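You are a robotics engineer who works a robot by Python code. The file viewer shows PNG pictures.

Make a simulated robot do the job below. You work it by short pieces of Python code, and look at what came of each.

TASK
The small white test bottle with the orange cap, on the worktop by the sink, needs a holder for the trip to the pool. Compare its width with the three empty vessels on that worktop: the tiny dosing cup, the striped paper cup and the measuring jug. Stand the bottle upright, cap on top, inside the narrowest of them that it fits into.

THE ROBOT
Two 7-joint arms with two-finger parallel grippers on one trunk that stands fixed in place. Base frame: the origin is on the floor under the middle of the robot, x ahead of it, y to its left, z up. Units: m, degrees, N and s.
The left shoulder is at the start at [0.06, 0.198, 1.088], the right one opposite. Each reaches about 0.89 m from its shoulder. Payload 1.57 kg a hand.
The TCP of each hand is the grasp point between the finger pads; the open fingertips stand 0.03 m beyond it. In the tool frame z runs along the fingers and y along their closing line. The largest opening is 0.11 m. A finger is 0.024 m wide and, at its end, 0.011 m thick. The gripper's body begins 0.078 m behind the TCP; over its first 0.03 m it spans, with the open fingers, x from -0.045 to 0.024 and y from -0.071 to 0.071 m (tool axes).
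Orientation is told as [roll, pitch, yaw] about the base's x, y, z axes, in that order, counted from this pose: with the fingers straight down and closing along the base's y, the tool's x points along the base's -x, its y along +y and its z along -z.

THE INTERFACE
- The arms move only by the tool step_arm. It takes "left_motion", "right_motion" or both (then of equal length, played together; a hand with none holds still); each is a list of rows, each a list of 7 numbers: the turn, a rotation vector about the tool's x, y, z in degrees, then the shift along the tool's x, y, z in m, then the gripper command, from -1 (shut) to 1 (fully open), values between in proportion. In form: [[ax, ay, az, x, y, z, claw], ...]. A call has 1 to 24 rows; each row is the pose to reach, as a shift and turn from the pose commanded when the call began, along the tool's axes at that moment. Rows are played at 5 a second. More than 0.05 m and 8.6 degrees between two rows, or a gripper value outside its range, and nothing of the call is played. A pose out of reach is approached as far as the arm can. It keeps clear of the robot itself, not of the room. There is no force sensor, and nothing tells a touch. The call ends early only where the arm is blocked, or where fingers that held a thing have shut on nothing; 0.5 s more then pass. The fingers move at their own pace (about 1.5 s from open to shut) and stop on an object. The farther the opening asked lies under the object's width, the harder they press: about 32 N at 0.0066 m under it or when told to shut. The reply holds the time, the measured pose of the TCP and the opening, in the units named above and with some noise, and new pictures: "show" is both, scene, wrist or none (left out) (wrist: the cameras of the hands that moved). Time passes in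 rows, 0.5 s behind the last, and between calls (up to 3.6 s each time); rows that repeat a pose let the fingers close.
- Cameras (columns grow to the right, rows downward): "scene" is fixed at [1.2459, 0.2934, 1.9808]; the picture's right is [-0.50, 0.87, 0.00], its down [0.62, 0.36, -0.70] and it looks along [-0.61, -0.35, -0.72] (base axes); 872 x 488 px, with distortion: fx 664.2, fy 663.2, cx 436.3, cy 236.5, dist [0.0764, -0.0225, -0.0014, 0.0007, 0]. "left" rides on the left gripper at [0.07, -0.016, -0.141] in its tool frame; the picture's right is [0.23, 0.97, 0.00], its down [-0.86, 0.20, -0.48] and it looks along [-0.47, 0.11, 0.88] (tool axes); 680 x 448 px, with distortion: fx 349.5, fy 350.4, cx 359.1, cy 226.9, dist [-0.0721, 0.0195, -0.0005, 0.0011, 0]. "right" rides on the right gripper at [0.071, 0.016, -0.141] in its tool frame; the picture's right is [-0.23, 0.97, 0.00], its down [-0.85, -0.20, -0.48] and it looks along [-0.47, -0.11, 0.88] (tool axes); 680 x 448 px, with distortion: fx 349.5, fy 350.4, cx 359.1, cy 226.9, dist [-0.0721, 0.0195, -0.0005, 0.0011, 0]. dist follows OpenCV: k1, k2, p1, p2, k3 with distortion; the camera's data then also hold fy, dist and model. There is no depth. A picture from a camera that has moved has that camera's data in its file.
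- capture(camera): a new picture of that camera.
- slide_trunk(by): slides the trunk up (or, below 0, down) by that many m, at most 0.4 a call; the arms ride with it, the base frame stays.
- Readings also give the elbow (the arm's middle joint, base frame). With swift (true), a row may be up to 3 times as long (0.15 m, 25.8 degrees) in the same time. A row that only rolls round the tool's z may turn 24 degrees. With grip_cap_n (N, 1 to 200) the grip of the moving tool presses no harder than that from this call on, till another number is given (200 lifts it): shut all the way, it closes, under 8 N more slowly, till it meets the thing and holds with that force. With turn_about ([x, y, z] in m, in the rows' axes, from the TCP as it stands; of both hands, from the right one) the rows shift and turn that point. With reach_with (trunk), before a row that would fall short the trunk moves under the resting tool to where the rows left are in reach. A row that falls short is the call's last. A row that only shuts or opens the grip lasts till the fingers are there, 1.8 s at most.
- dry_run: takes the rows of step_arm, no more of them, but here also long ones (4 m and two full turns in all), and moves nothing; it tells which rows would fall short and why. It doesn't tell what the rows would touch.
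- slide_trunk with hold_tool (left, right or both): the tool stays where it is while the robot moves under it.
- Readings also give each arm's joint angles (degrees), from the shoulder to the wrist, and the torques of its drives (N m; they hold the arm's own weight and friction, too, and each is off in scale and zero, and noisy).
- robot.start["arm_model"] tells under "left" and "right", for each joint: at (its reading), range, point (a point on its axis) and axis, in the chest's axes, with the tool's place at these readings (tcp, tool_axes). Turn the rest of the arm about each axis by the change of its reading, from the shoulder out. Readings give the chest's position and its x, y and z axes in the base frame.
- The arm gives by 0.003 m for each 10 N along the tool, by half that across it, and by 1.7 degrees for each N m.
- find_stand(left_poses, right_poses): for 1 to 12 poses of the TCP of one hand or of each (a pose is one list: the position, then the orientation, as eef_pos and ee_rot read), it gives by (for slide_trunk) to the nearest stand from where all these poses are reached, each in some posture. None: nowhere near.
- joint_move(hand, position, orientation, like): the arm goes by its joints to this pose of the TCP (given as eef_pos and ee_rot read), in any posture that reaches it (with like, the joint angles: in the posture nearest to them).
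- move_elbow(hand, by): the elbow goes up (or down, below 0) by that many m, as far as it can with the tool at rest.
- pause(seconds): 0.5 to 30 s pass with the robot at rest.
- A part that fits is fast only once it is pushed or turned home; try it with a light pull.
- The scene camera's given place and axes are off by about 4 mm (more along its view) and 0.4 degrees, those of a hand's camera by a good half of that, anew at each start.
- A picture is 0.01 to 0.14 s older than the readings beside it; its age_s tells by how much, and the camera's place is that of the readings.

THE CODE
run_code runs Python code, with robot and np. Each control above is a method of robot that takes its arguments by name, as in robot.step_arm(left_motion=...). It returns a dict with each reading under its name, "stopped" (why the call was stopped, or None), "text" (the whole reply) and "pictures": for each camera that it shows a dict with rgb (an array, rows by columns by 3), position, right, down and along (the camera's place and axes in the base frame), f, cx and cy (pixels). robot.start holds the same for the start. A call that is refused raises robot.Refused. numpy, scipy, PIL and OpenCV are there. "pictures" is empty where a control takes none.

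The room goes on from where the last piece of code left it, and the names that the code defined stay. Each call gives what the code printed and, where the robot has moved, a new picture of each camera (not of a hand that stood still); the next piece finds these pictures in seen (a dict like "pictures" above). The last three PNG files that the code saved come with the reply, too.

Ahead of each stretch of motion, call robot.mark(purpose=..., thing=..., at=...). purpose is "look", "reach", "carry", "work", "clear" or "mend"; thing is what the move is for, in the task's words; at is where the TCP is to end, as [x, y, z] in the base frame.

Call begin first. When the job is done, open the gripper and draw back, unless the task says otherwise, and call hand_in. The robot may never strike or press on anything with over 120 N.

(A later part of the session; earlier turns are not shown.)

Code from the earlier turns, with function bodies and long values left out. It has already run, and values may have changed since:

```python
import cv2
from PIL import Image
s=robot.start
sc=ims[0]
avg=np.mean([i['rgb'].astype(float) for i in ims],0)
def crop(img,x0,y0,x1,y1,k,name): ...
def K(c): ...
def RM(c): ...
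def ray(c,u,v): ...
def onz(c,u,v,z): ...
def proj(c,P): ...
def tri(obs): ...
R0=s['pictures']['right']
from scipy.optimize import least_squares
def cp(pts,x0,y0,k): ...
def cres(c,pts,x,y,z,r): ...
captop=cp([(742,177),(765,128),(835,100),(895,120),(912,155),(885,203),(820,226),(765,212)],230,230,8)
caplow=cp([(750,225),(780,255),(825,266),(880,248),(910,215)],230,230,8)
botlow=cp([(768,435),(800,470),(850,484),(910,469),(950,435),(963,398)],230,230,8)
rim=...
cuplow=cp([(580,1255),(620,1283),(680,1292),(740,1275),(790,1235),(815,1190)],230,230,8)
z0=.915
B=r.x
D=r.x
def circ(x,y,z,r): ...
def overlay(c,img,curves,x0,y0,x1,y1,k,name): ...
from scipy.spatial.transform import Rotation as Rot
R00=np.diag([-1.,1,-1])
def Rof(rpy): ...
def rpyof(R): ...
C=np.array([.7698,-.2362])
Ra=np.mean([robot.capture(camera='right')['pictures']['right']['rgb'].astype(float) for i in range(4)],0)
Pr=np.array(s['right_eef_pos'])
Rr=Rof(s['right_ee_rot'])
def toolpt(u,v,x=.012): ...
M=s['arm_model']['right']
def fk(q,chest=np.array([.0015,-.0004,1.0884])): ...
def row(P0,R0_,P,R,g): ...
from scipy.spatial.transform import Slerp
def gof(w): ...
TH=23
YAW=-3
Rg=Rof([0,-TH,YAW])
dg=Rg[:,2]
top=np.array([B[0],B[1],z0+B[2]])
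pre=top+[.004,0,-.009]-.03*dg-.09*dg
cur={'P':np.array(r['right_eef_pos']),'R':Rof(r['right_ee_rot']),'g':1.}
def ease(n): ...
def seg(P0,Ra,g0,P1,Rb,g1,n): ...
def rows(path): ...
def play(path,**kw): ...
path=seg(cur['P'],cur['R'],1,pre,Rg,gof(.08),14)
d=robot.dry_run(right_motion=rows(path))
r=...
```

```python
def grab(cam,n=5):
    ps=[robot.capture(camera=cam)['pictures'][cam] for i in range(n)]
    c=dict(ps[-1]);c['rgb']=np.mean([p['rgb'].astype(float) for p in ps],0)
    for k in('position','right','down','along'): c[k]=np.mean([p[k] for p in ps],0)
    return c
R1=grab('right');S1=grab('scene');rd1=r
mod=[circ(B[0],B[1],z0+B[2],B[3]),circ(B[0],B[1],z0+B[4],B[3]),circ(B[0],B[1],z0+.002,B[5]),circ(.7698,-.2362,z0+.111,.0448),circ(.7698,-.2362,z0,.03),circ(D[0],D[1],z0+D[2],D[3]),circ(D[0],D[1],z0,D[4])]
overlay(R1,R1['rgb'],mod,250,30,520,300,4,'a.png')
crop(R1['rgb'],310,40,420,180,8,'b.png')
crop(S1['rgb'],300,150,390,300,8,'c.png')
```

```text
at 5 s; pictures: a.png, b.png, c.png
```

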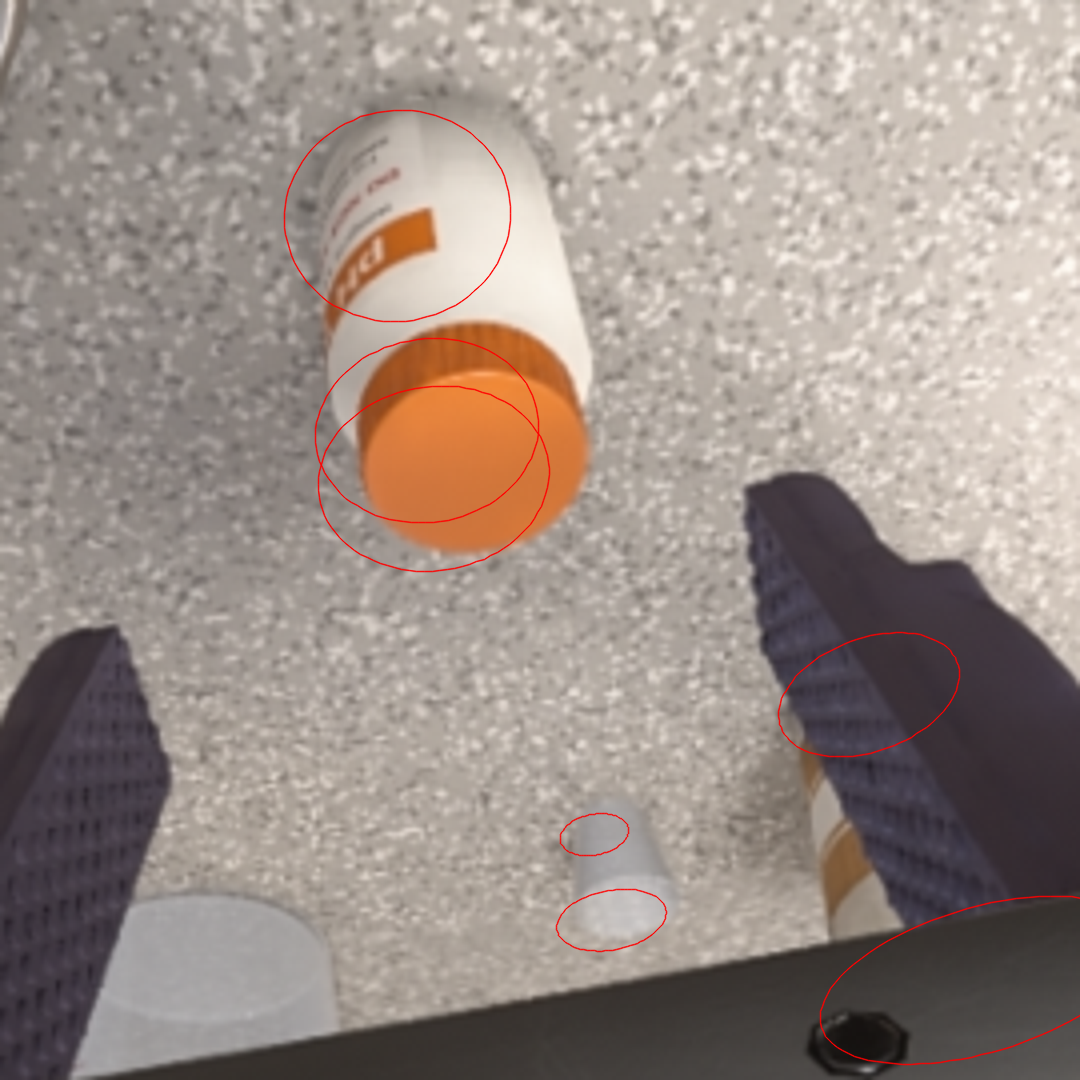

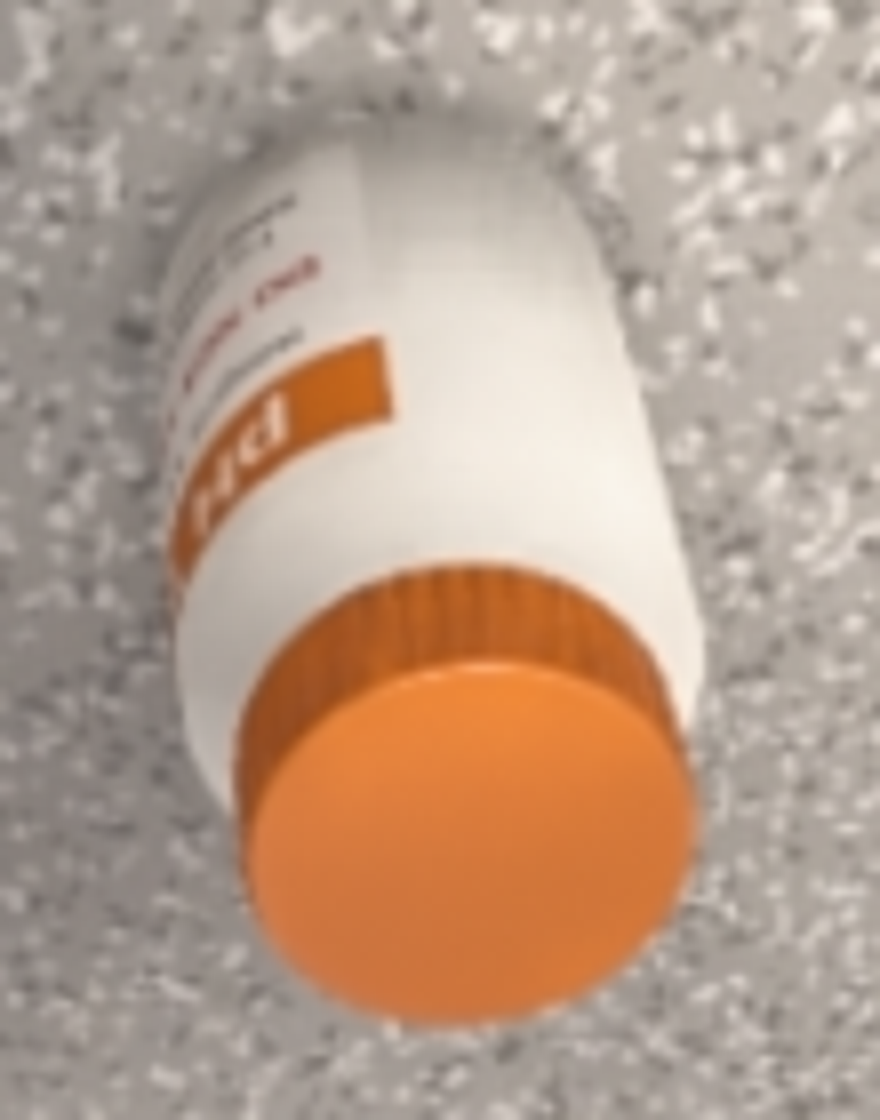

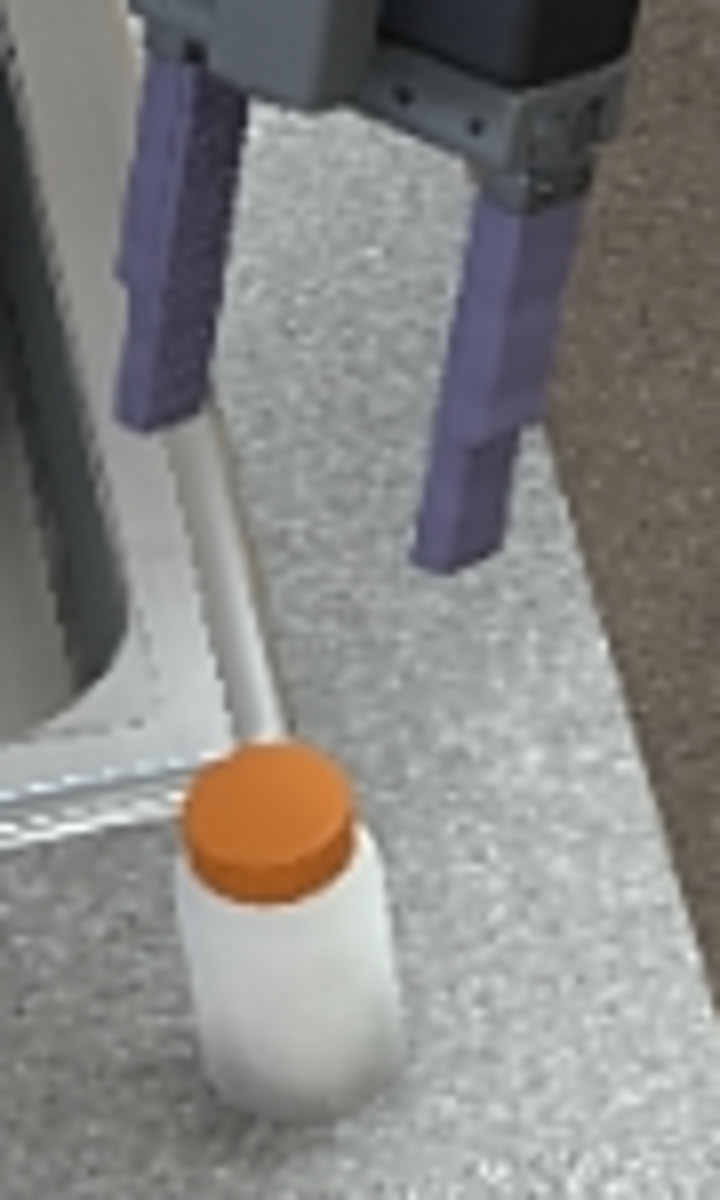

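```python
crop(R1['rgb'],590,170,680,270,8,'a.png')
crop(R1['rgb'],0,0,280,310,4,'b.png')
def ortho(c,z,x0,x1,y0,y1,res=.001):
    X,Y=np.meshgrid(np.arange(x0,x1,res),np.arange(y1,y0,-res))
    p=proj(c,np.c_[X.ravel(),Y.ravel(),np.full(X.size,z)]).astype(np.float32)
    return cv2.remap(c['rgb'].astype(np.float32),p[:,0].reshape(X.shape),p[:,1].reshape(X.shape),cv2.INTER_CUBIC)
o=np.hstack([ortho(S1,.915,.38,.8,-.55,-.1,.0006),ortho(R1,.915,.38,.8,-.55,-.1,.0006)])
Image.fromarray(np.clip(o,0,255).astype(np.uint8)).save('c.png')
```

```text
at 5 s; pictures: a.png, b.png, c.png
```

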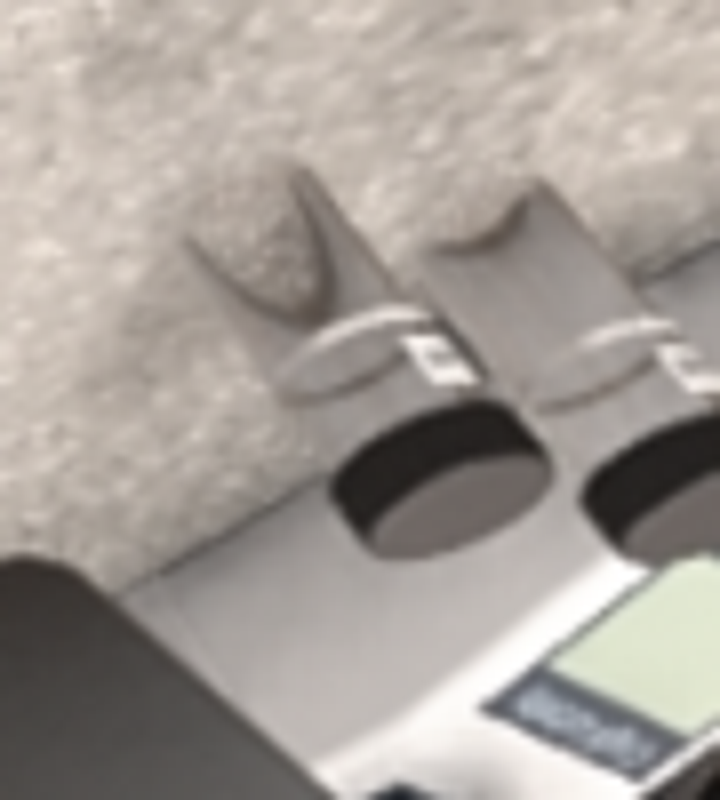

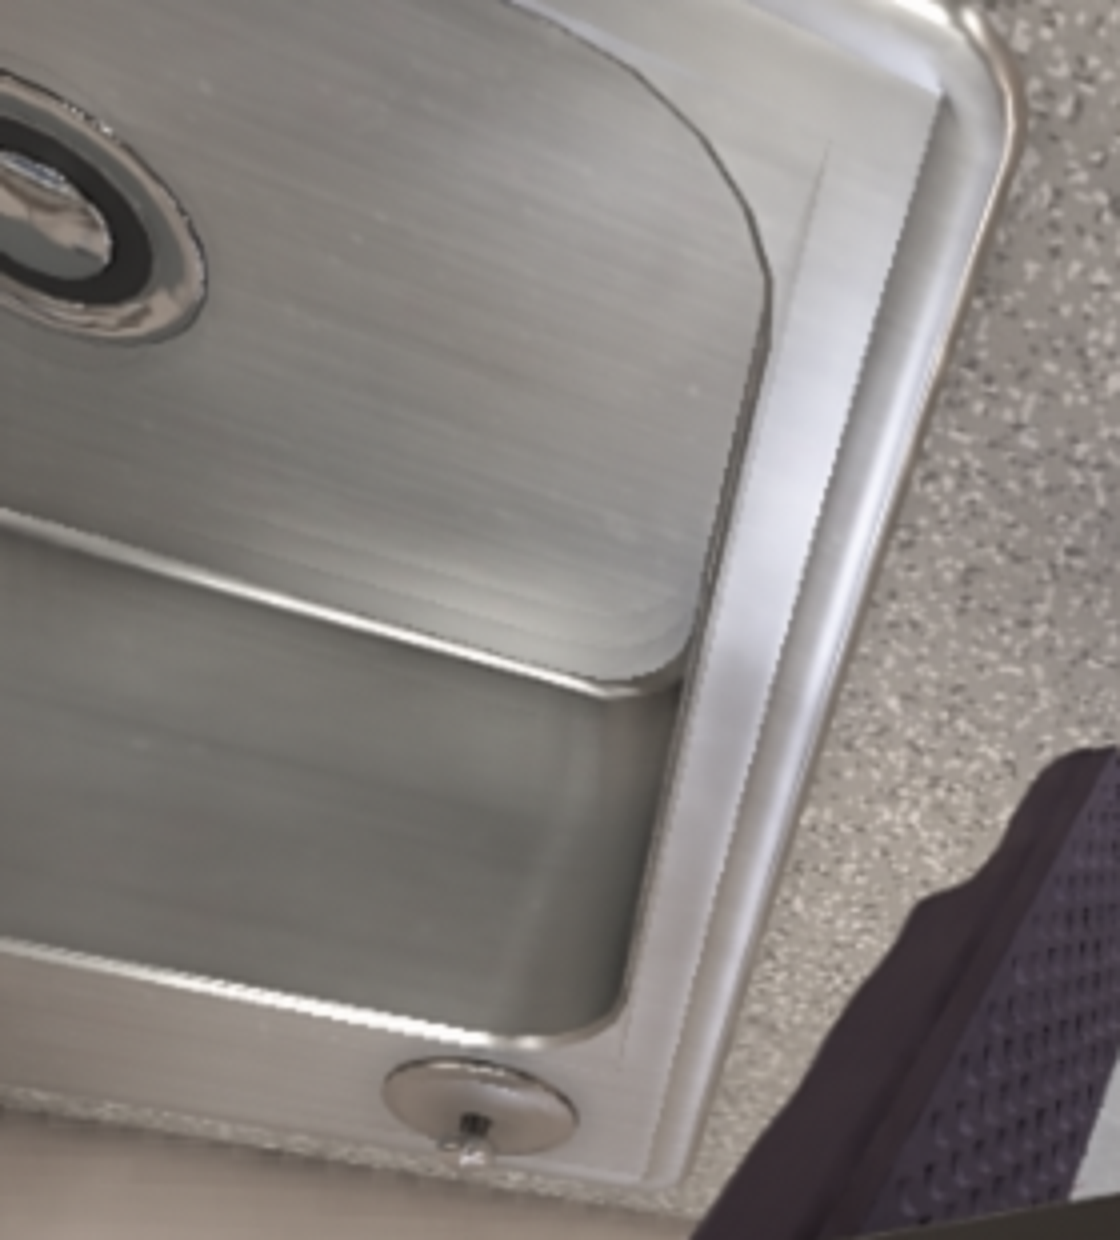

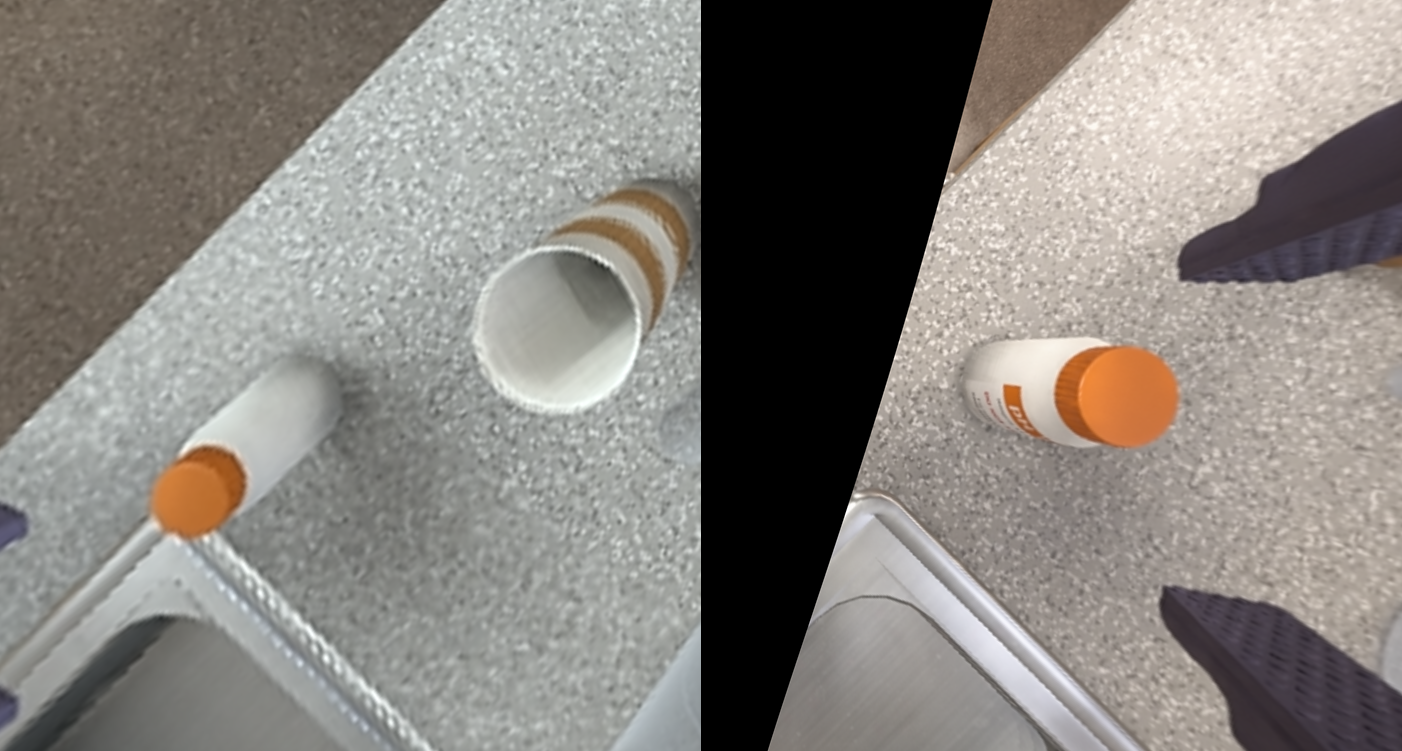

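```python
def match(ca,cb,z,x0,x1,y0,y1,res=.001,hw=22,sr=22,thr=.45):
    def hp(c):
        g=ortho(c,z,x0,x1,y0,y1,res).mean(2);return cv2.GaussianBlur(g,(0,0),1.0)-cv2.GaussianBlur(g,(0,0),3)
    a,b=hp(ca),hp(cb);a=np.clip(a,-15,15);b=np.clip(b,-15,15);out=[]
    for i in range(hw+sr,a.shape[0]-hw-sr,30):
        for j in range(hw+sr,a.shape[1]-hw-sr,30):
            t=a[i-hw:i+hw+1,j-hw:j+hw+1]
            if t.std()<1: continue
            m=cv2.matchTemplate(b[i-hw-sr:i+hw+sr+1,j-hw-sr:j+hw+sr+1],t,cv2.TM_CCOEFF_NORMED)
            _,v,_,(jj,ii)=cv2.minMaxLoc(m)
            m2=m.copy();m2[max(ii-3,0):ii+4,max(jj-3,0):jj+4]=0
            if v>thr and v>1.6*m2.max() and 0<ii<2*sr and 0<jj<2*sr:
                di=.5*(m[ii-1,jj]-m[ii+1,jj])/(m[ii-1,jj]-2*v+m[ii+1,jj]);dj=.5*(m[ii,jj-1]-m[ii,jj+1])/(m[ii,jj-1]-2*v+m[ii,jj+1])
                Pa=np.array([x0+j*res,y1-i*res,z]);Pb=Pa+[(jj+dj-sr)*res,-(ii+di-sr)*res,0]
                out.append((proj(ca,Pa)[0],proj(cb,Pb)[0],Pa,Pb-Pa,v))
    return out
S0=dict(sc);S0['rgb']=avg;R0=dict(R0);R0['rgb']=Ra
m1=match(S0,R1,.915,.38,.95,-.6,0);m0=match(S1,R0,.915,-.05,.5,-1.0,-.35)
for m in (m1,m0):
    print(len(m))
    for x in m[::max(1,len(m)//10)]: print(x[2].round(3),(x[3]*1000).round(1),round(x[4],2))
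```

```text
114
[ 0.724 -0.044  0.915] [-3.9  3.   0. ] 0.82
[ 0.664 -0.104  0.915] [-2.8  3.9  0. ] 0.87
[ 0.754 -0.134  0.915] [-4.3  3.6  0. ] 0.86
[ 0.634 -0.194  0.915] [-2.2  5.1  0. ] 0.86
[ 0.574 -0.254  0.915] [-1.5  6.5  0. ] 0.76
[ 0.904 -0.284  0.915] [-8.8  5.2  0. ] 0.49
[ 0.784 -0.344  0.915] [-5.7  6.8  0. ] 0.66
[ 0.874 -0.374  0.915] [-8.2  7.1  0. ] 0.69
[ 0.814 -0.404  0.915] [-7.   7.8  0. ] 0.76
[ 0.814 -0.434  0.915] [-7.   8.5  0. ] 0.76
[ 0.874 -0.464  0.915] [-8.7  9.2  0. ] 0.47
19
[ 0.354 -0.484  0.915] [-3.2  6.   0. ] 0.55
[ 0.264 -0.514  0.915] [-1.1  7.4  0. ] 0.64
[ 0.294 -0.514  0.915] [-1.8  7.2  0. ] 0.71
[ 0.114 -0.724  0.915] [ 1.7 13.2  0. ] 0.59
[ 0.084 -0.754  0.915] [ 2.2 14.   0. ] 0.55
[ 0.114 -0.754  0.915] [ 1.6 14.1  0. ] 0.57
[ 0.084 -0.784  0.915] [ 2.1 14.6  0. ] 0.58
[ 0.084 -0.814  0.915] [ 2.1 15.2  0. ] 0.58
[ 0.114 -0.814  0.915] [ 1.5 15.1  0. ] 0.49
[ 0.084 -0.844  0.915] [ 2.2 15.7  0. ] 0.61
[ 0.114 -0.844  0.915] [ 1.1 15.3  0. ] 0.51
[ 0.144 -0.844  0.915] [ 0.6 15.3  0. ] 0.53
[ 0.114 -0.874  0.915] [ 1.3 16.   0. ] 0.47
[ 0.144 -0.874  0.915] [ 0.5 15.7  0. ] 0.59
[ 0.174 -0.874  0.915] [-0.  15.7  0. ] 0.64
[ 0.174 -0.904  0.915] [-0.3 16.3  0. ] 0.58
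[ 0.204 -0.904  0.915] [-1.  15.8  0. ] 0.65
[ 0.204 -0.934  0.915] [-1.2 16.8  0. ] 0.57
[ 0.234 -0.934  0.915] [-1.8 16.6  0. ] 0.67
at 5 s; pictures: none, as the robot has not moved
```

```python
def corr(c,e):
    c=dict(c);Rm=RM(c);c['position']=c['position']+Rm@e[:3]
    Rn=Rm@Rot.from_rotvec(e[3:6]).as_matrix();c['right'],c['down'],c['along']=Rn.T;return c
def onzs(c,uv,z):
    p=cv2.undistortPoints(np.array(uv,float).reshape(-1,1,2),K(c),np.array(c['dist'],float))[:,0]
    d=np.c_[p,np.ones(len(p))]@RM(c).T;return c['position']+d*((z-c['position'][2])/d[:,2])[:,None]
# finger features: (side, outer, near)
fR0=list(zip([(-1,0,1),(-1,0,-1)],cp([(857,135),(945,355)],110,170,6)))+list(zip([(1,0,1),(1,0,-1)],cp([(98,152),(115,400)],450,120,6)))
fR1=list(zip([(-1,0,1),(-1,0,-1),(1,0,1),(1,0,-1)],cp([(118,626),(171,778),(745,490),(760,648)],250,30,4)))
ks=[(-1,1,-1),(-1,0,-1),(-1,0,1),(1,0,-1),(1,1,-1),(1,1,1)]
fS1=list(zip(ks,cp([(114,418),(146,436),(205,412),(411,560),(447,577),(503,552)],300,150,8)))
fS0=list(zip(ks,cp([(295,273),(318,287),(357,257),(589,380),(612,394),(650,362)],270,60,7)))
fSL=list(zip(ks,cp([(122,658),(172,686),(222,602),(750,930),(812,955)],540,255,9)))
P1=np.array(rd1['right_eef_pos']);Rr1=Rof(rd1['right_ee_rot'])
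def fres(c,P,R,w,fs,fp):
    return np.concatenate([proj(c,P+R@[k[2]*fp[0],k[0]*(w/2+fp[3]+k[1]*fp[2]),fp[1]])[0]-uv for k,uv in fs])
capR=cp([(250,860),(290,755),(380,685),(480,660),(600,683),(675,750),(697,820),(670,915),(570,1000),(450,1027),(340,1003),(270,935)],310,40,8)
caplowR=cp([(240,735),(290,645),(380,583),(480,561),(580,590),(650,660)],310,40,8)
botR=cp([(170,265),(230,185),(320,135),(410,120),(500,140),(570,195),(612,275)],310,40,8)
lm=[[(0,229.3,238.2),(1,288.2,279.2)],[(0,*cp([(1254,882)],80,220,4)[0]),(2,*cp([(462,506)],590,170,8)[0])],[(0,*cp([(156,165)],80,220,4)[0]),(2,*cp([(481,1106)],0,0,4)[0])]]
def F(p):
    es,ew,z,fp,e0=p[:6],p[6:12],p[12],p[13:17],p[17:23]
    cs=corr(sc,es);c1=corr(R1,ew);c0=corr(R0,ew+e0);cams=[cs,c0,c1]
    o=[es/[.004,.004,.007,.006,.006,.006],ew/[.002,.002,.003,.004,.004,.004],(fp-[.012,.03,.01,0])/[.0005,.001,.001,.0005],e0/[.0006,.0006,.0006,.001,.001,.001]]
    for m,c in((m1,c1),(m0,c0)):
        o.append(((onzs(cs,[x[0] for x in m],z)-onzs(c,[x[1] for x in m],z))[:,:2]/.0006).ravel())
    o+=[fres(corr(R0,ew),Pr,Rr,.11,fR0,fp)/1.2,fres(c1,P1,Rr1,.0801,fR1,fp)/1.2,fres(cs,P1,Rr1,.0801,fS1,fp)/.7,fres(cs,Pr,Rr,.11,fS0,fp)/.7,fres(cs,np.array(s['left_eef_pos']),Rof(s['left_ee_rot']),.11,fSL,fp)/1.]
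    for l in lm:
        ob=[(cams[i],u,v) for i,u,v in l];P,_=tri(ob);o+=[(proj(c,P)[0]-[u,v])/.7 for c,u,v in ob]
    b=p[23:27]
    o+=[np.array(cres(cs,captop,*b))/.001,np.array(cres(c1,capR,*b))/.0005]
    return np.concatenate(o)
p0=np.r_[np.zeros(12),.915,.012,.03,.01,0,np.zeros(6),.56,-.33,1.01,.021]
sol=least_squares(F,p0,loss='soft_l1',x_scale=.001);p=sol.x
sd=np.sqrt(np.diag(np.linalg.inv(sol.jac.T@sol.jac)))
np.set_printoptions(suppress=True,linewidth=150)
print(p.round(4));print(sd.round(4));print(np.sqrt(np.mean(sol.fun**2)),sol.fun[-82:].round(1))
ES,EW,Z0=p[:6],p[6:12],p[12];cs=corr(sc,ES);c1=corr(R1,EW);CAP=p[23:27]
r_=least_squares(lambda q:cres(cs,caplow,CAP[0],CAP[1],q[0],CAP[3])+cres(c1,caplowR,CAP[0],CAP[1],q[0],CAP[3]),[.995]);print('cap low',r_.x)
r_=least_squares(lambda q:cres(cs,botlow,CAP[0],CAP[1],q[0],q[1])+cres(c1,botR,CAP[0],CAP[1],q[0],q[1]),[.917,.025]);print('foot',r_.x)
r_=least_squares(lambda q:cres(cs,rim,q[0],q[1],q[2],q[3])+cres(cs,cuplow,q[0],q[1],Z0,q[4]),[.77,-.23,1.025,.045,.03]);print('cup',r_.x);CUP=r_.x
```

```text
[-0.0005  0.0001 -0.0018 -0.005   0.0025  0.0023 -0.0011  0.0016  0.001  -0.0035 -0.0011 -0.0011  0.9113  0.0112  0.0282  0.0104  0.0005  0.0007
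  0.0011 -0.0004 -0.0003  0.0021 -0.0005  0.5649 -0.3322  1.0082  0.0209]
[0.0017 0.0016 0.002  0.0008 0.0012 0.001  0.0003 0.0008 0.0012 0.0007 0.0012 0.0008 0.0014 0.0003 0.0016 0.0006 0.0003 0.0008 0.0007 0.0006 0.001
 0.0017 0.0008 0.0007 0.0003 0.0014 0.0002]
0.4331025328954246 [-0.1  0.7  0.   0.5 -0.2  0.5  0.6  0.7  0.4 -0.7  0.5 -1.5 -0.9 -1.1  0.5 -0.  -0.3  0.7 -0.1  0.3 -0.2  0.6 -0.1  0.6 -0.3  0.5 -0.4  0.5 -0.
  0.5  0.3 -0.5  0.4 -1.1 -0.1  0.2  0.5 -0.8  0.4 -1.3 -0.3 -0.1 -0.1 -0.7 -0.6 -0.6 -0.4 -0.1 -1.  -0.2  0.5  0.3 -0.6  0.5  0.2 -0.  -0.2  0.1
  0.2  0.3 -0.4  0.3  0.1 -0.4  0.7  0.5  0.3  0.   0.4  0.4 -0.4 -0.5 -0.   0.3  0.2 -0.2 -0.3 -0.4 -0.2  0.2  0.6 -0.2]
cap low [0.99349882]
foot [0.91474361 0.0258144 ]
cup [ 0.77306716 -0.23223042  1.02285262  0.0447306   0.03011489]
at 5 s; pictures: none, as the robot has not moved
```

```python
hx=np.array([np.cos(np.radians(YAW)),np.sin(np.radians(YAW)),0]);hy=np.cross([0,0,1],hx)
G=CAP[:3]+.004*hx+[0,0,-.0095]-.03*dg
robot.mark(purpose='reach',thing='white test bottle with the orange cap',at=[float(x) for x in G])
r=play(seg(cur['P'],cur['R'],cur['g'],G,Rg,gof(.062),8))
R2=corr(grab('right'),EW);S2=corr(grab('scene'),ES)
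overlay(R2,R2['rgb'],[circ(*CAP),circ(CAP[0],CAP[1],.9935,CAP[3]),circ(CAP[0],CAP[1],.9147,.0258)],250,40,500,280,4,'a.png')
overlay(S2,S2['rgb'],[],290,190,390,300,9,'b.png')
```

```text
time: 7.0
left_eef_pos: [0.5492, 0.1992, 1.1386]
left_ee_rot: [0.2, 0.0, 0.0]
left_opening: 0.1101
left_joint angles: [-34.6, 27.9, -35.8, 78.6, -4.3, 78.9, 2.9]
left_joint torques: [-5.36, -10.69, 0.67, -6.73, 0.03, -0.08, 0.05]
left_elbow: [0.2114, 0.2154, 1.4139]
right_eef_pos: [0.5558, -0.3328, 1.0266]
right_ee_rot: [0.2, -23.1, -2.9]
right_opening: 0.0621
right_joint angles: [55.1, 18.7, 50.0, 108.8, -48.3, 40.6, 21.5]
right_joint torques: [-3.87, -12.62, 3.17, -4.53, -0.1, -0.74, -0.03]
right_elbow: [0.1521, -0.3749, 1.3785]
right joints allow a turn about the tool's z of: [160.0, -210.0]
trunk travel left (down, up): [-0.589, 0.001]
chest position: [0.0011, 0.0001, 1.14]
chest axes: [[1.0, 0.0, -0.0018], [0.0, 1.0, 0.0006], [0.0018, -0.0006, 1.0]]
aim [ 0.5572 -0.3318  1.0263] [ -0. -23.  -3.]
at 7 s; pictures: scene, right, a.png, b.png
```

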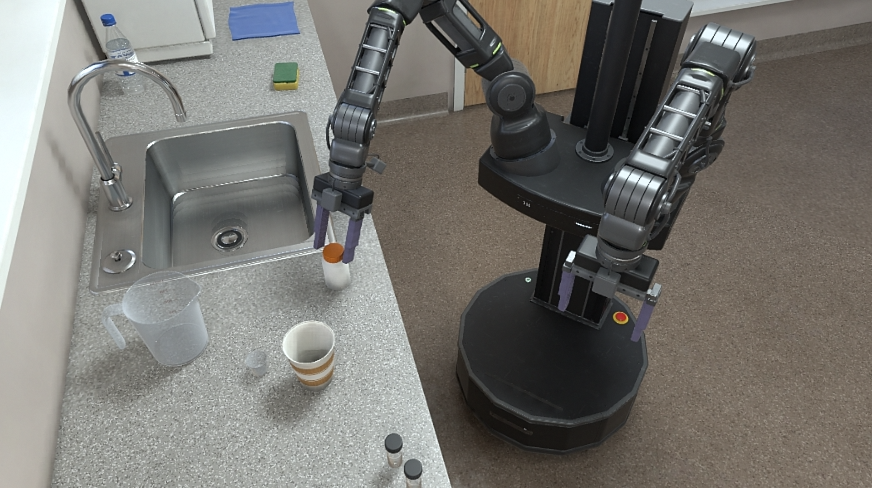

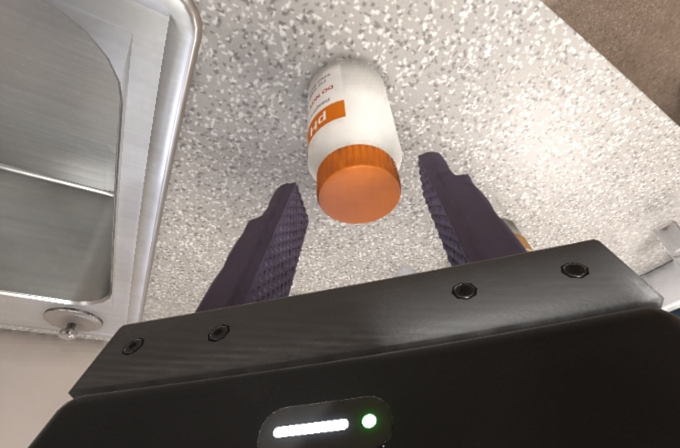

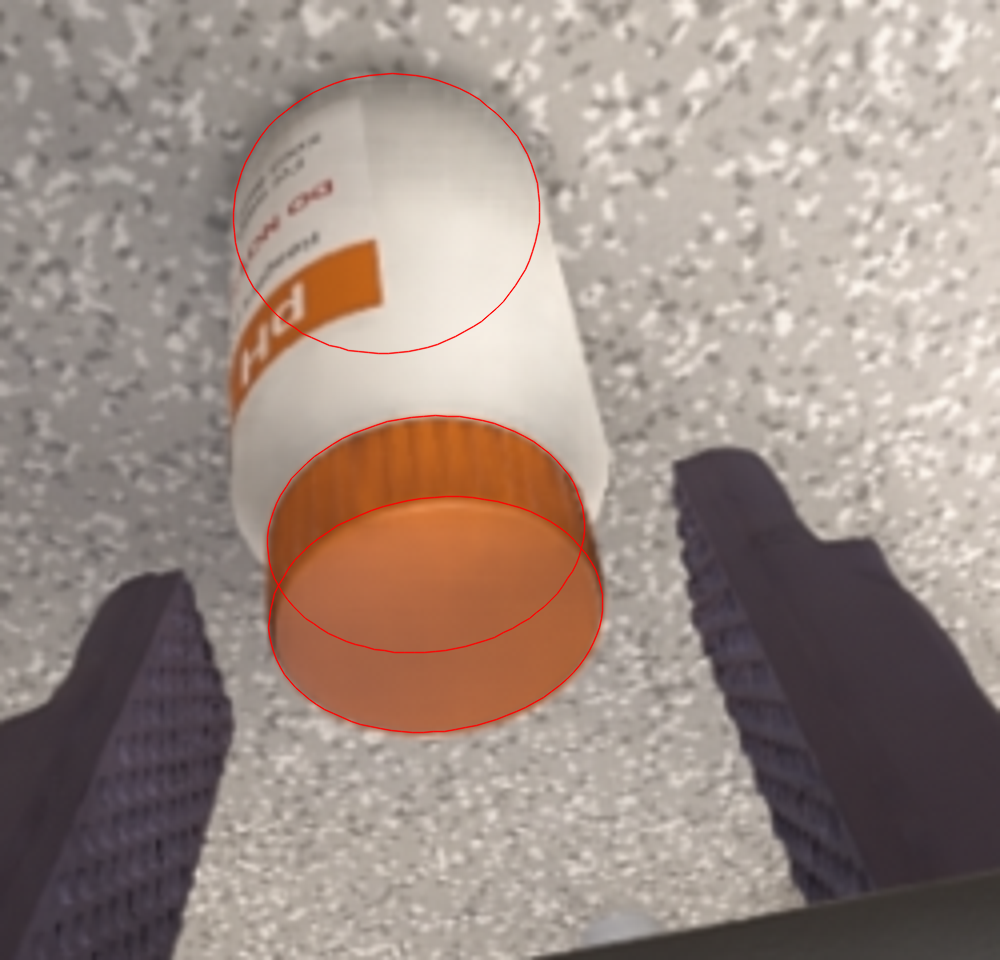

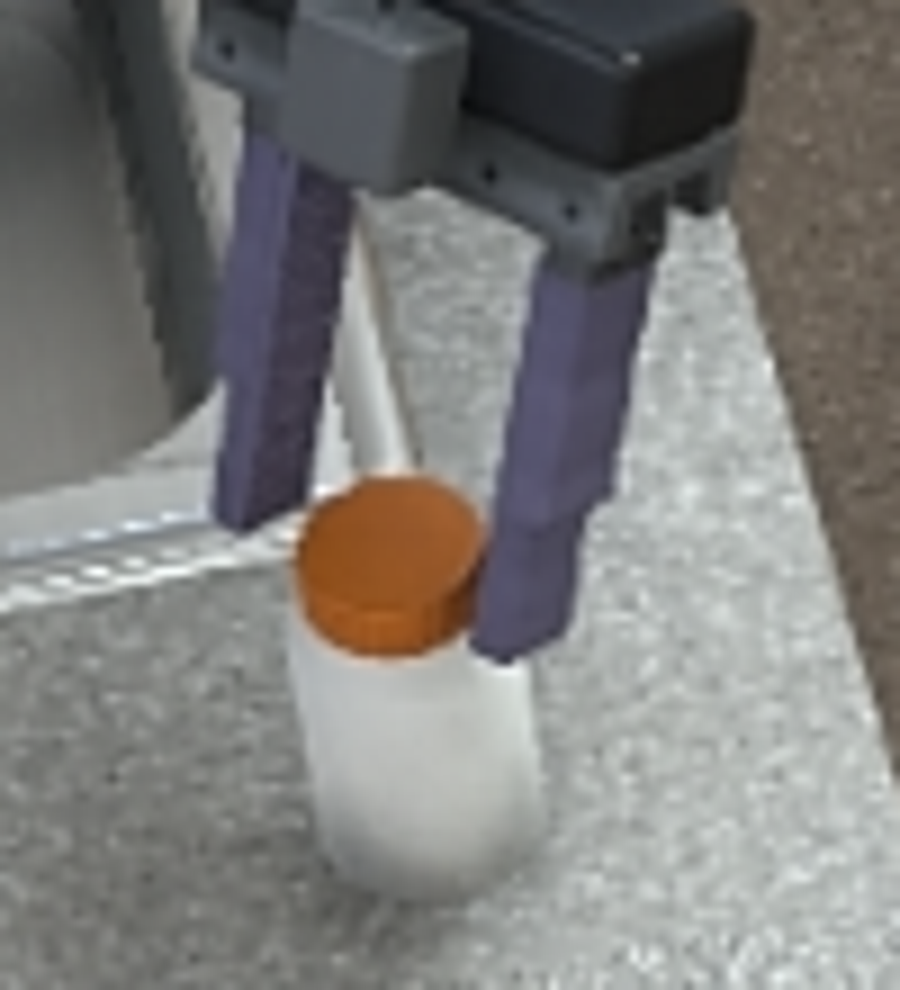

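```python
r=play([(cur['P'],cur['R'],-1.)],grip_cap_n=20)
rg=robot.capture(camera='right');print({k:v for k,v in rg.items() if k.startswith('right_') })
R3=corr(grab('right'),EW)
overlay(R3,R3['rgb'],[circ(*CAP),circ(CAP[0],CAP[1],.9935,CAP[3]),circ(CAP[0],CAP[1],.9147,.0258)],250,40,500,280,4,'a.png')
Pm=np.array(r['right_eef_pos']);Rm=Rof(r['right_ee_rot'])
foot_t=Rm.T@(np.array([CAP[0],CAP[1],Z0])-Pm);print(foot_t);foot_t[1]=0
def pose_foot(f,phi):
    R=Rof([0,-TH-phi,YAW]);return np.array(f)-R@foot_t,R
f0=cur['P']+cur['R']@foot_t
f1=np.array([CUP[0]-.002,CUP[1],CUP[2]+.012])
def sm(t): t=np.clip(t,0,1);return (1-np.cos(np.pi*t))/2
N=20;carry=[]
for i in range(1,N+1):
    t=i/N;h=sm((t-.12)/.88)
    f=f0+(f1-f0)*h;f[2]=f0[2]+(f1[2]+.012-f0[2])*sm(t/.55)-.012*sm((t-.7)/.3)
    carry.append((*pose_foot(f,5*h),-1.));print(f.round(3),np.linalg.norm(f[:2]-CUP[:2]).round(3))
print(robot.dry_run(right_motion=rows(carry+[(*pose_foot([CUP[0],CUP[1],z],ph),-1.) for z,ph in((1.0,3.3),(.97,1.8),(.94,.4),(.913,0))]))['text'])
```

```text
time: 8.5
left_eef_pos: [0.5492, 0.1992, 1.1385]
left_ee_rot: [0.2, 0.1, 0.0]
left_opening: 0.1101
left_joint angles: [-34.6, 27.9, -35.8, 78.6, -4.3, 78.9, 2.9]
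left_joint torques: [-5.48, -11.01, 0.52, -6.84, -0.04, -0.08, 0.06]
left_elbow: [0.2113, 0.2124, 1.4123]
right_eef_pos: [0.5559, -0.3329, 1.0266]
right_ee_rot: [0.0, -22.9, -2.9]
right_opening: 0.0415
right_joint angles: [54.8, 18.7, 49.8, 108.7, -48.5, 40.8, 21.8]
right_joint torques: [-4.27, -11.82, 3.15, -4.89, -0.1, -0.56, -0.09]
right_elbow: [0.1521, -0.3749, 1.3785]
right joints allow a turn about the tool's z of: [160.0, -210.0]
trunk travel left (down, up): [-0.589, 0.001]
chest position: [0.001, 0.0002, 1.14]
chest axes: [[1.0, 0.0, -0.0018], [0.0, 1.0, 0.0006], [0.0018, -0.0006, 1.0]]
aim [ 0.5572 -0.3318  1.0263] [ -0. -23.  -3.]
{}
[0.03664163 0.00119541 0.10968937]
[ 0.566 -0.332  0.914] 0.23
[ 0.566 -0.332  0.922] 0.23
[ 0.567 -0.332  0.934] 0.229
[ 0.57  -0.33   0.951] 0.225
[ 0.577 -0.327  0.969] 0.218
[ 0.587 -0.322  0.989] 0.207
[ 0.599 -0.316  1.007] 0.193
[ 0.613 -0.309  1.023] 0.177
[ 0.629 -0.301  1.036] 0.159
[ 0.647 -0.293  1.044] 0.14
[ 0.665 -0.284  1.047] 0.12
[ 0.683 -0.275  1.047] 0.1
[ 0.701 -0.266  1.047] 0.08
[ 0.718 -0.258  1.047] 0.061
[ 0.733 -0.251  1.046] 0.044
[ 0.746 -0.244  1.044] 0.03
[ 0.757 -0.239  1.041] 0.018
[ 0.765 -0.235  1.038] 0.009
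[ 0.769 -0.233  1.036] 0.004
[ 0.771 -0.232  1.035] 0.002
every row is in reach
at 9 s; pictures: scene, right, a.png
```

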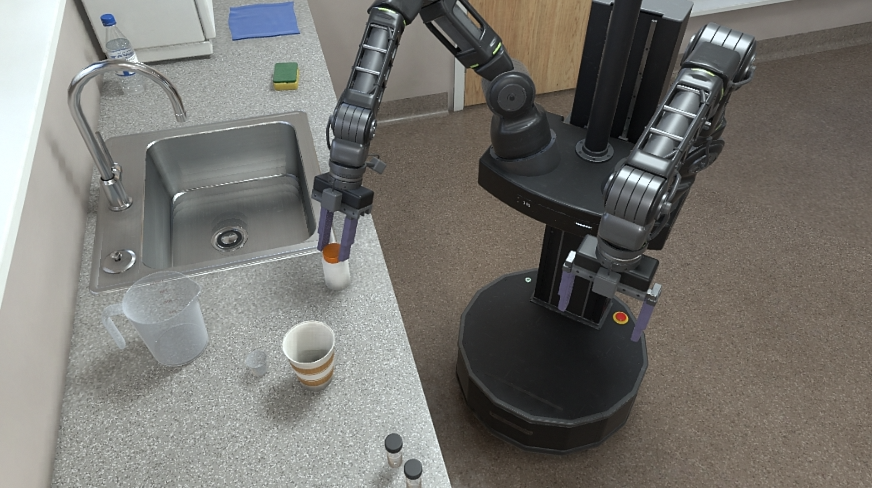

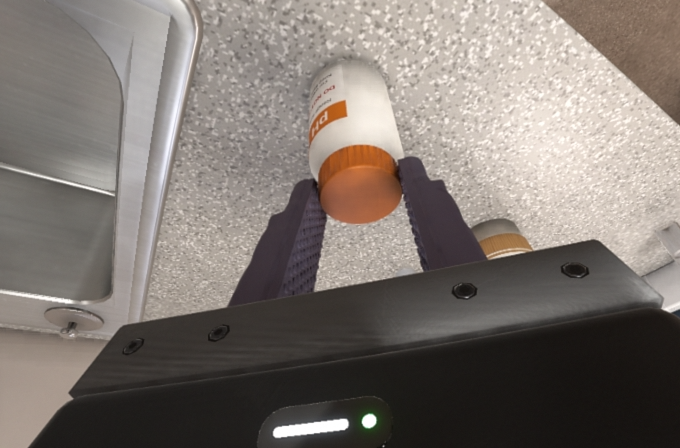

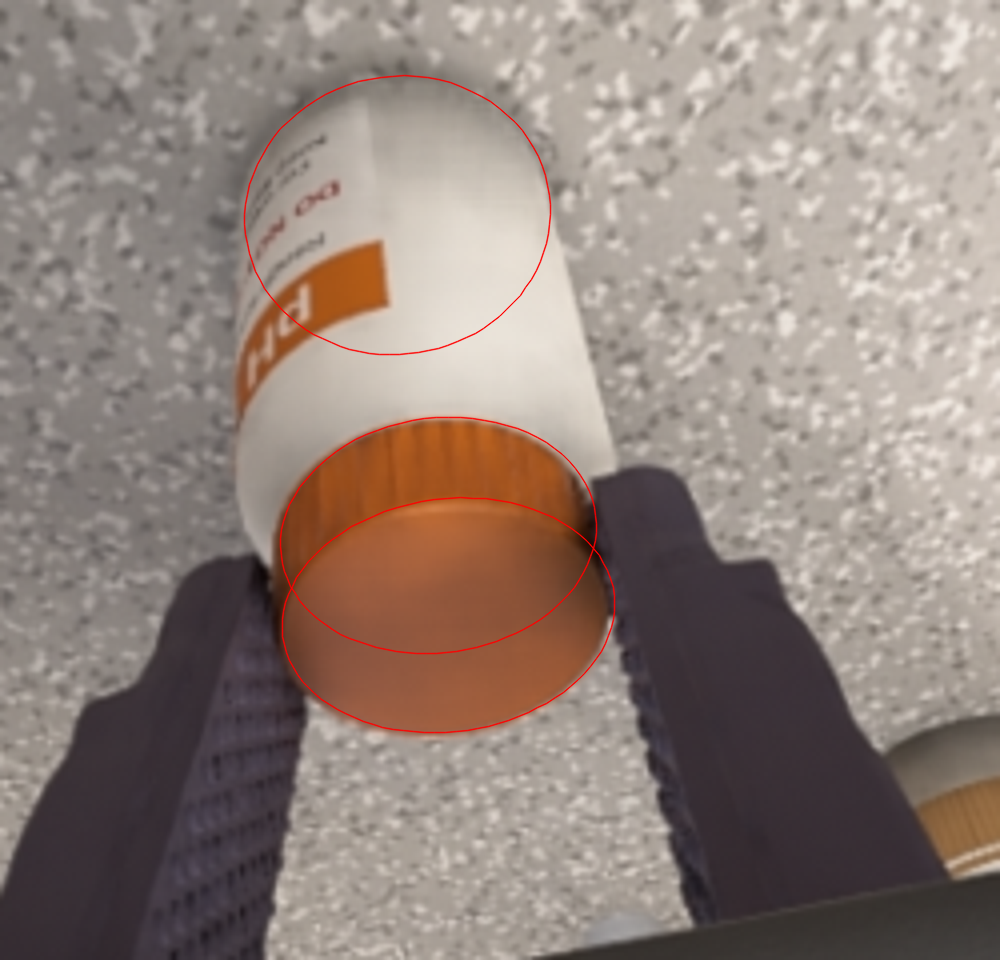

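```python
robot.mark(purpose='carry',thing='white test bottle into the striped paper cup',at=[float(x) for x in pose_foot([CUP[0],CUP[1],Z0+.004],0)[0]])
r=play(carry)
R4=corr(grab('right'),EW);S4=corr(grab('scene'),ES)
Pm4=np.array(r['right_eef_pos']);Rm4=Rof(r['right_ee_rot'])
def bottle_model(P,R):
    out=[]
    for h,rad in((.0035,.0258),(.0822,.0209),(.0969,.0209)):
        c=circ(0,0,h,rad);out.append(P+R@foot_t+c@Rm@R.T)
    return out
cupm=[circ(*CUP[:4]),circ(CUP[0],CUP[1],Z0,CUP[4])]
overlay(R4,R4['rgb'],bottle_model(Pm4,Rm4)+cupm,230,0,480,250,4,'a.png')
overlay(S4,S4['rgb'],bottle_model(Pm4,Rm4)+cupm,250,250,370,400,7,'b.png')
```

```text
time: 12.9
left_eef_pos: [0.5492, 0.1995, 1.1385]
left_ee_rot: [0.2, 0.0, 0.0]
left_opening: 0.1101
left_joint angles: [-34.7, 27.7, -35.8, 78.7, -4.4, 78.9, 3.0]
left_joint torques: [-5.55, -10.69, 0.55, -7.18, 0.02, -0.06, 0.04]
left_elbow: [0.214, 0.214, 1.4112]
right_eef_pos: [0.7506, -0.231, 1.1507]
right_ee_rot: [-0.3, -27.9, -2.7]
right_opening: 0.0415
right_joint angles: [12.7, 49.5, 43.5, 47.5, -60.3, 71.3, 19.9]
right_joint torques: [-7.27, -17.56, 3.15, -4.1, -0.25, -0.94, -0.1]
right_elbow: [0.3125, -0.2909, 1.3001]
right joints allow a turn about the tool's z of: [160.0, -190.0]
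trunk travel left (down, up): [-0.589, 0.001]
chest position: [0.0021, -0.0011, 1.1406]
chest axes: [[1.0, 0.0, -0.0024], [0.0, 1.0, 0.0002], [0.0024, -0.0002, 1.0]]
aim [ 0.752  -0.2312  1.1489] [ -0. -28.  -3.]
at 13 s; pictures: scene, right, a.png, b.png
```

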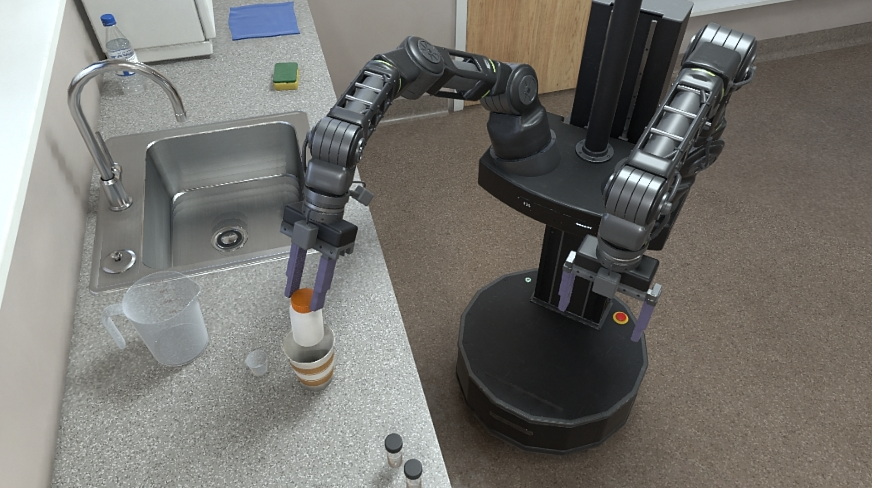

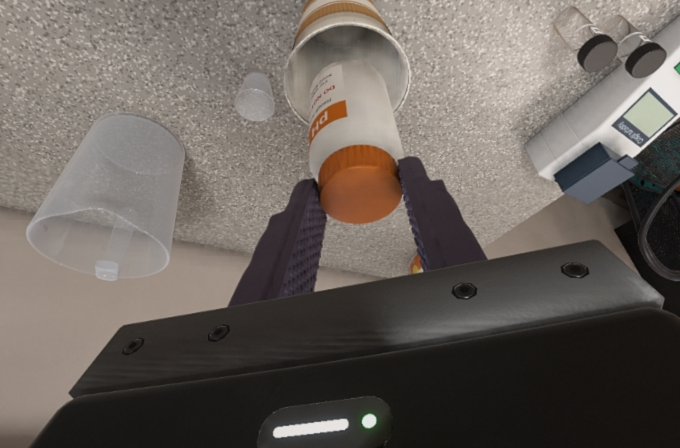

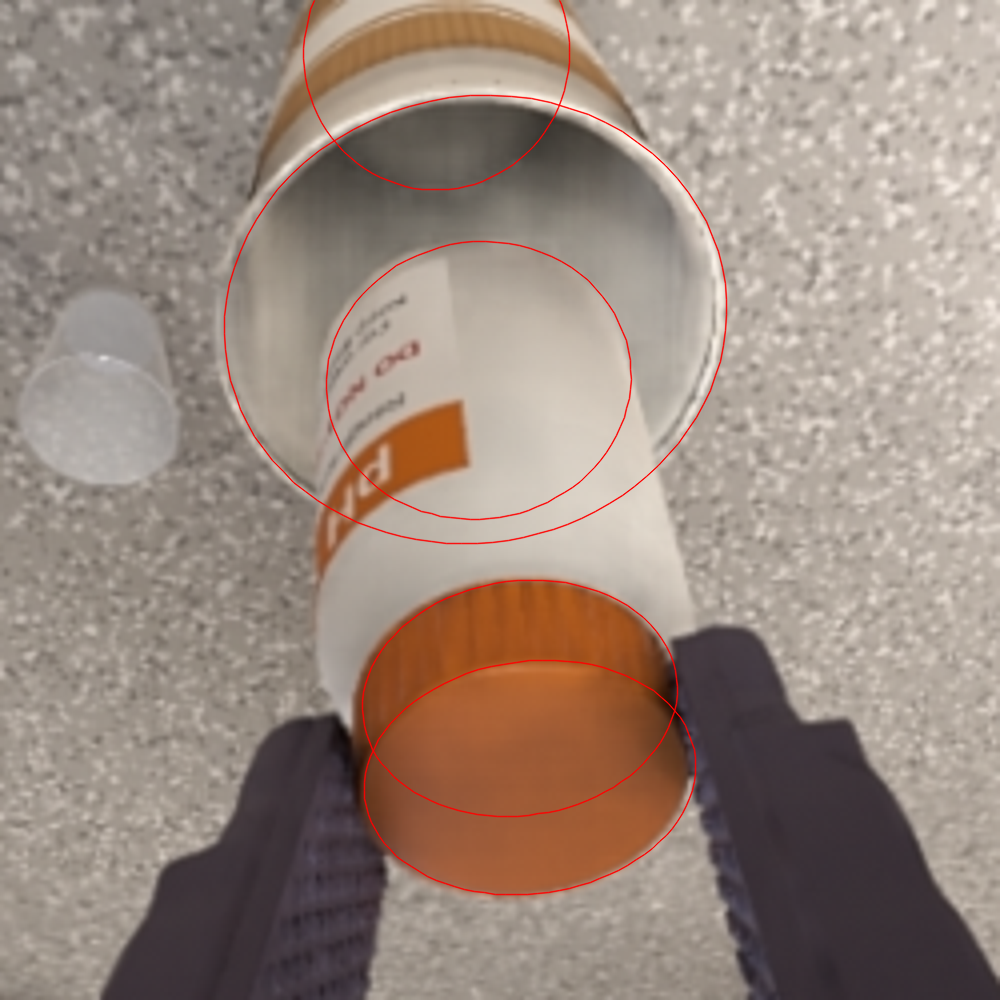

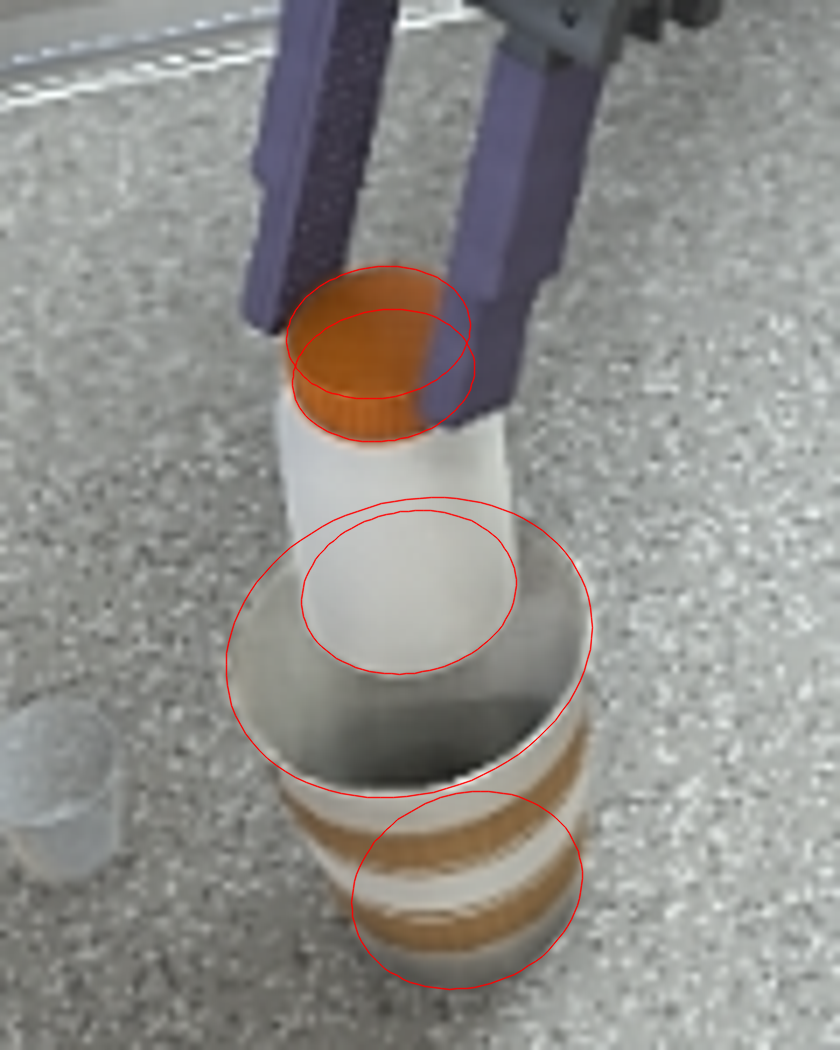

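```python
R4=corr(grab('right',16),EW)
g=R4['rgb']
crop((g-60)*2.6,280,0,420,100,9,'a.png')
for h in (0,.004,.008,.012): print(h,proj(R4,[CUP[0]+.029+h*.11,CUP[1]-.003,Z0+h]))
print(g[28:62,334:346].mean((1,2)).round(1))
rimR=cp([(218,320),(240,225),(300,155),(390,108),(485,94),(580,108),(670,165),(720,250),(722,340),(690,425),(250,445),(300,498)],230,0,4)
r_=least_squares(lambda q:cres(cs,rim,*q)+list(2*np.array(cres(R4,rimR,*q))),CUP[:4]);print(r_.x)
```

```text
0 [[344.6200299   45.29251898]]
0.004 [[345.06051042  47.83816703]]
0.008 [[345.50656185  50.41623801]]
0.012 [[345.95828392  53.02732742]]
[ 80.8  80.9  83.4  84.1  84.9  86.1  87.5  89.5  91.9  94.9  97.7  97.9  98.1  96.8  96.3  94.9  93.9  90.5  93.8  93.6  91.   90.6  91.4  93.8
  98.  100.7 107.2 109.8 112.3 114.7 114.9 117.8 121.  129.2]
[ 0.77283935 -0.23281146  1.02276026  0.04529243]
at 13 s; pictures: a.png
```

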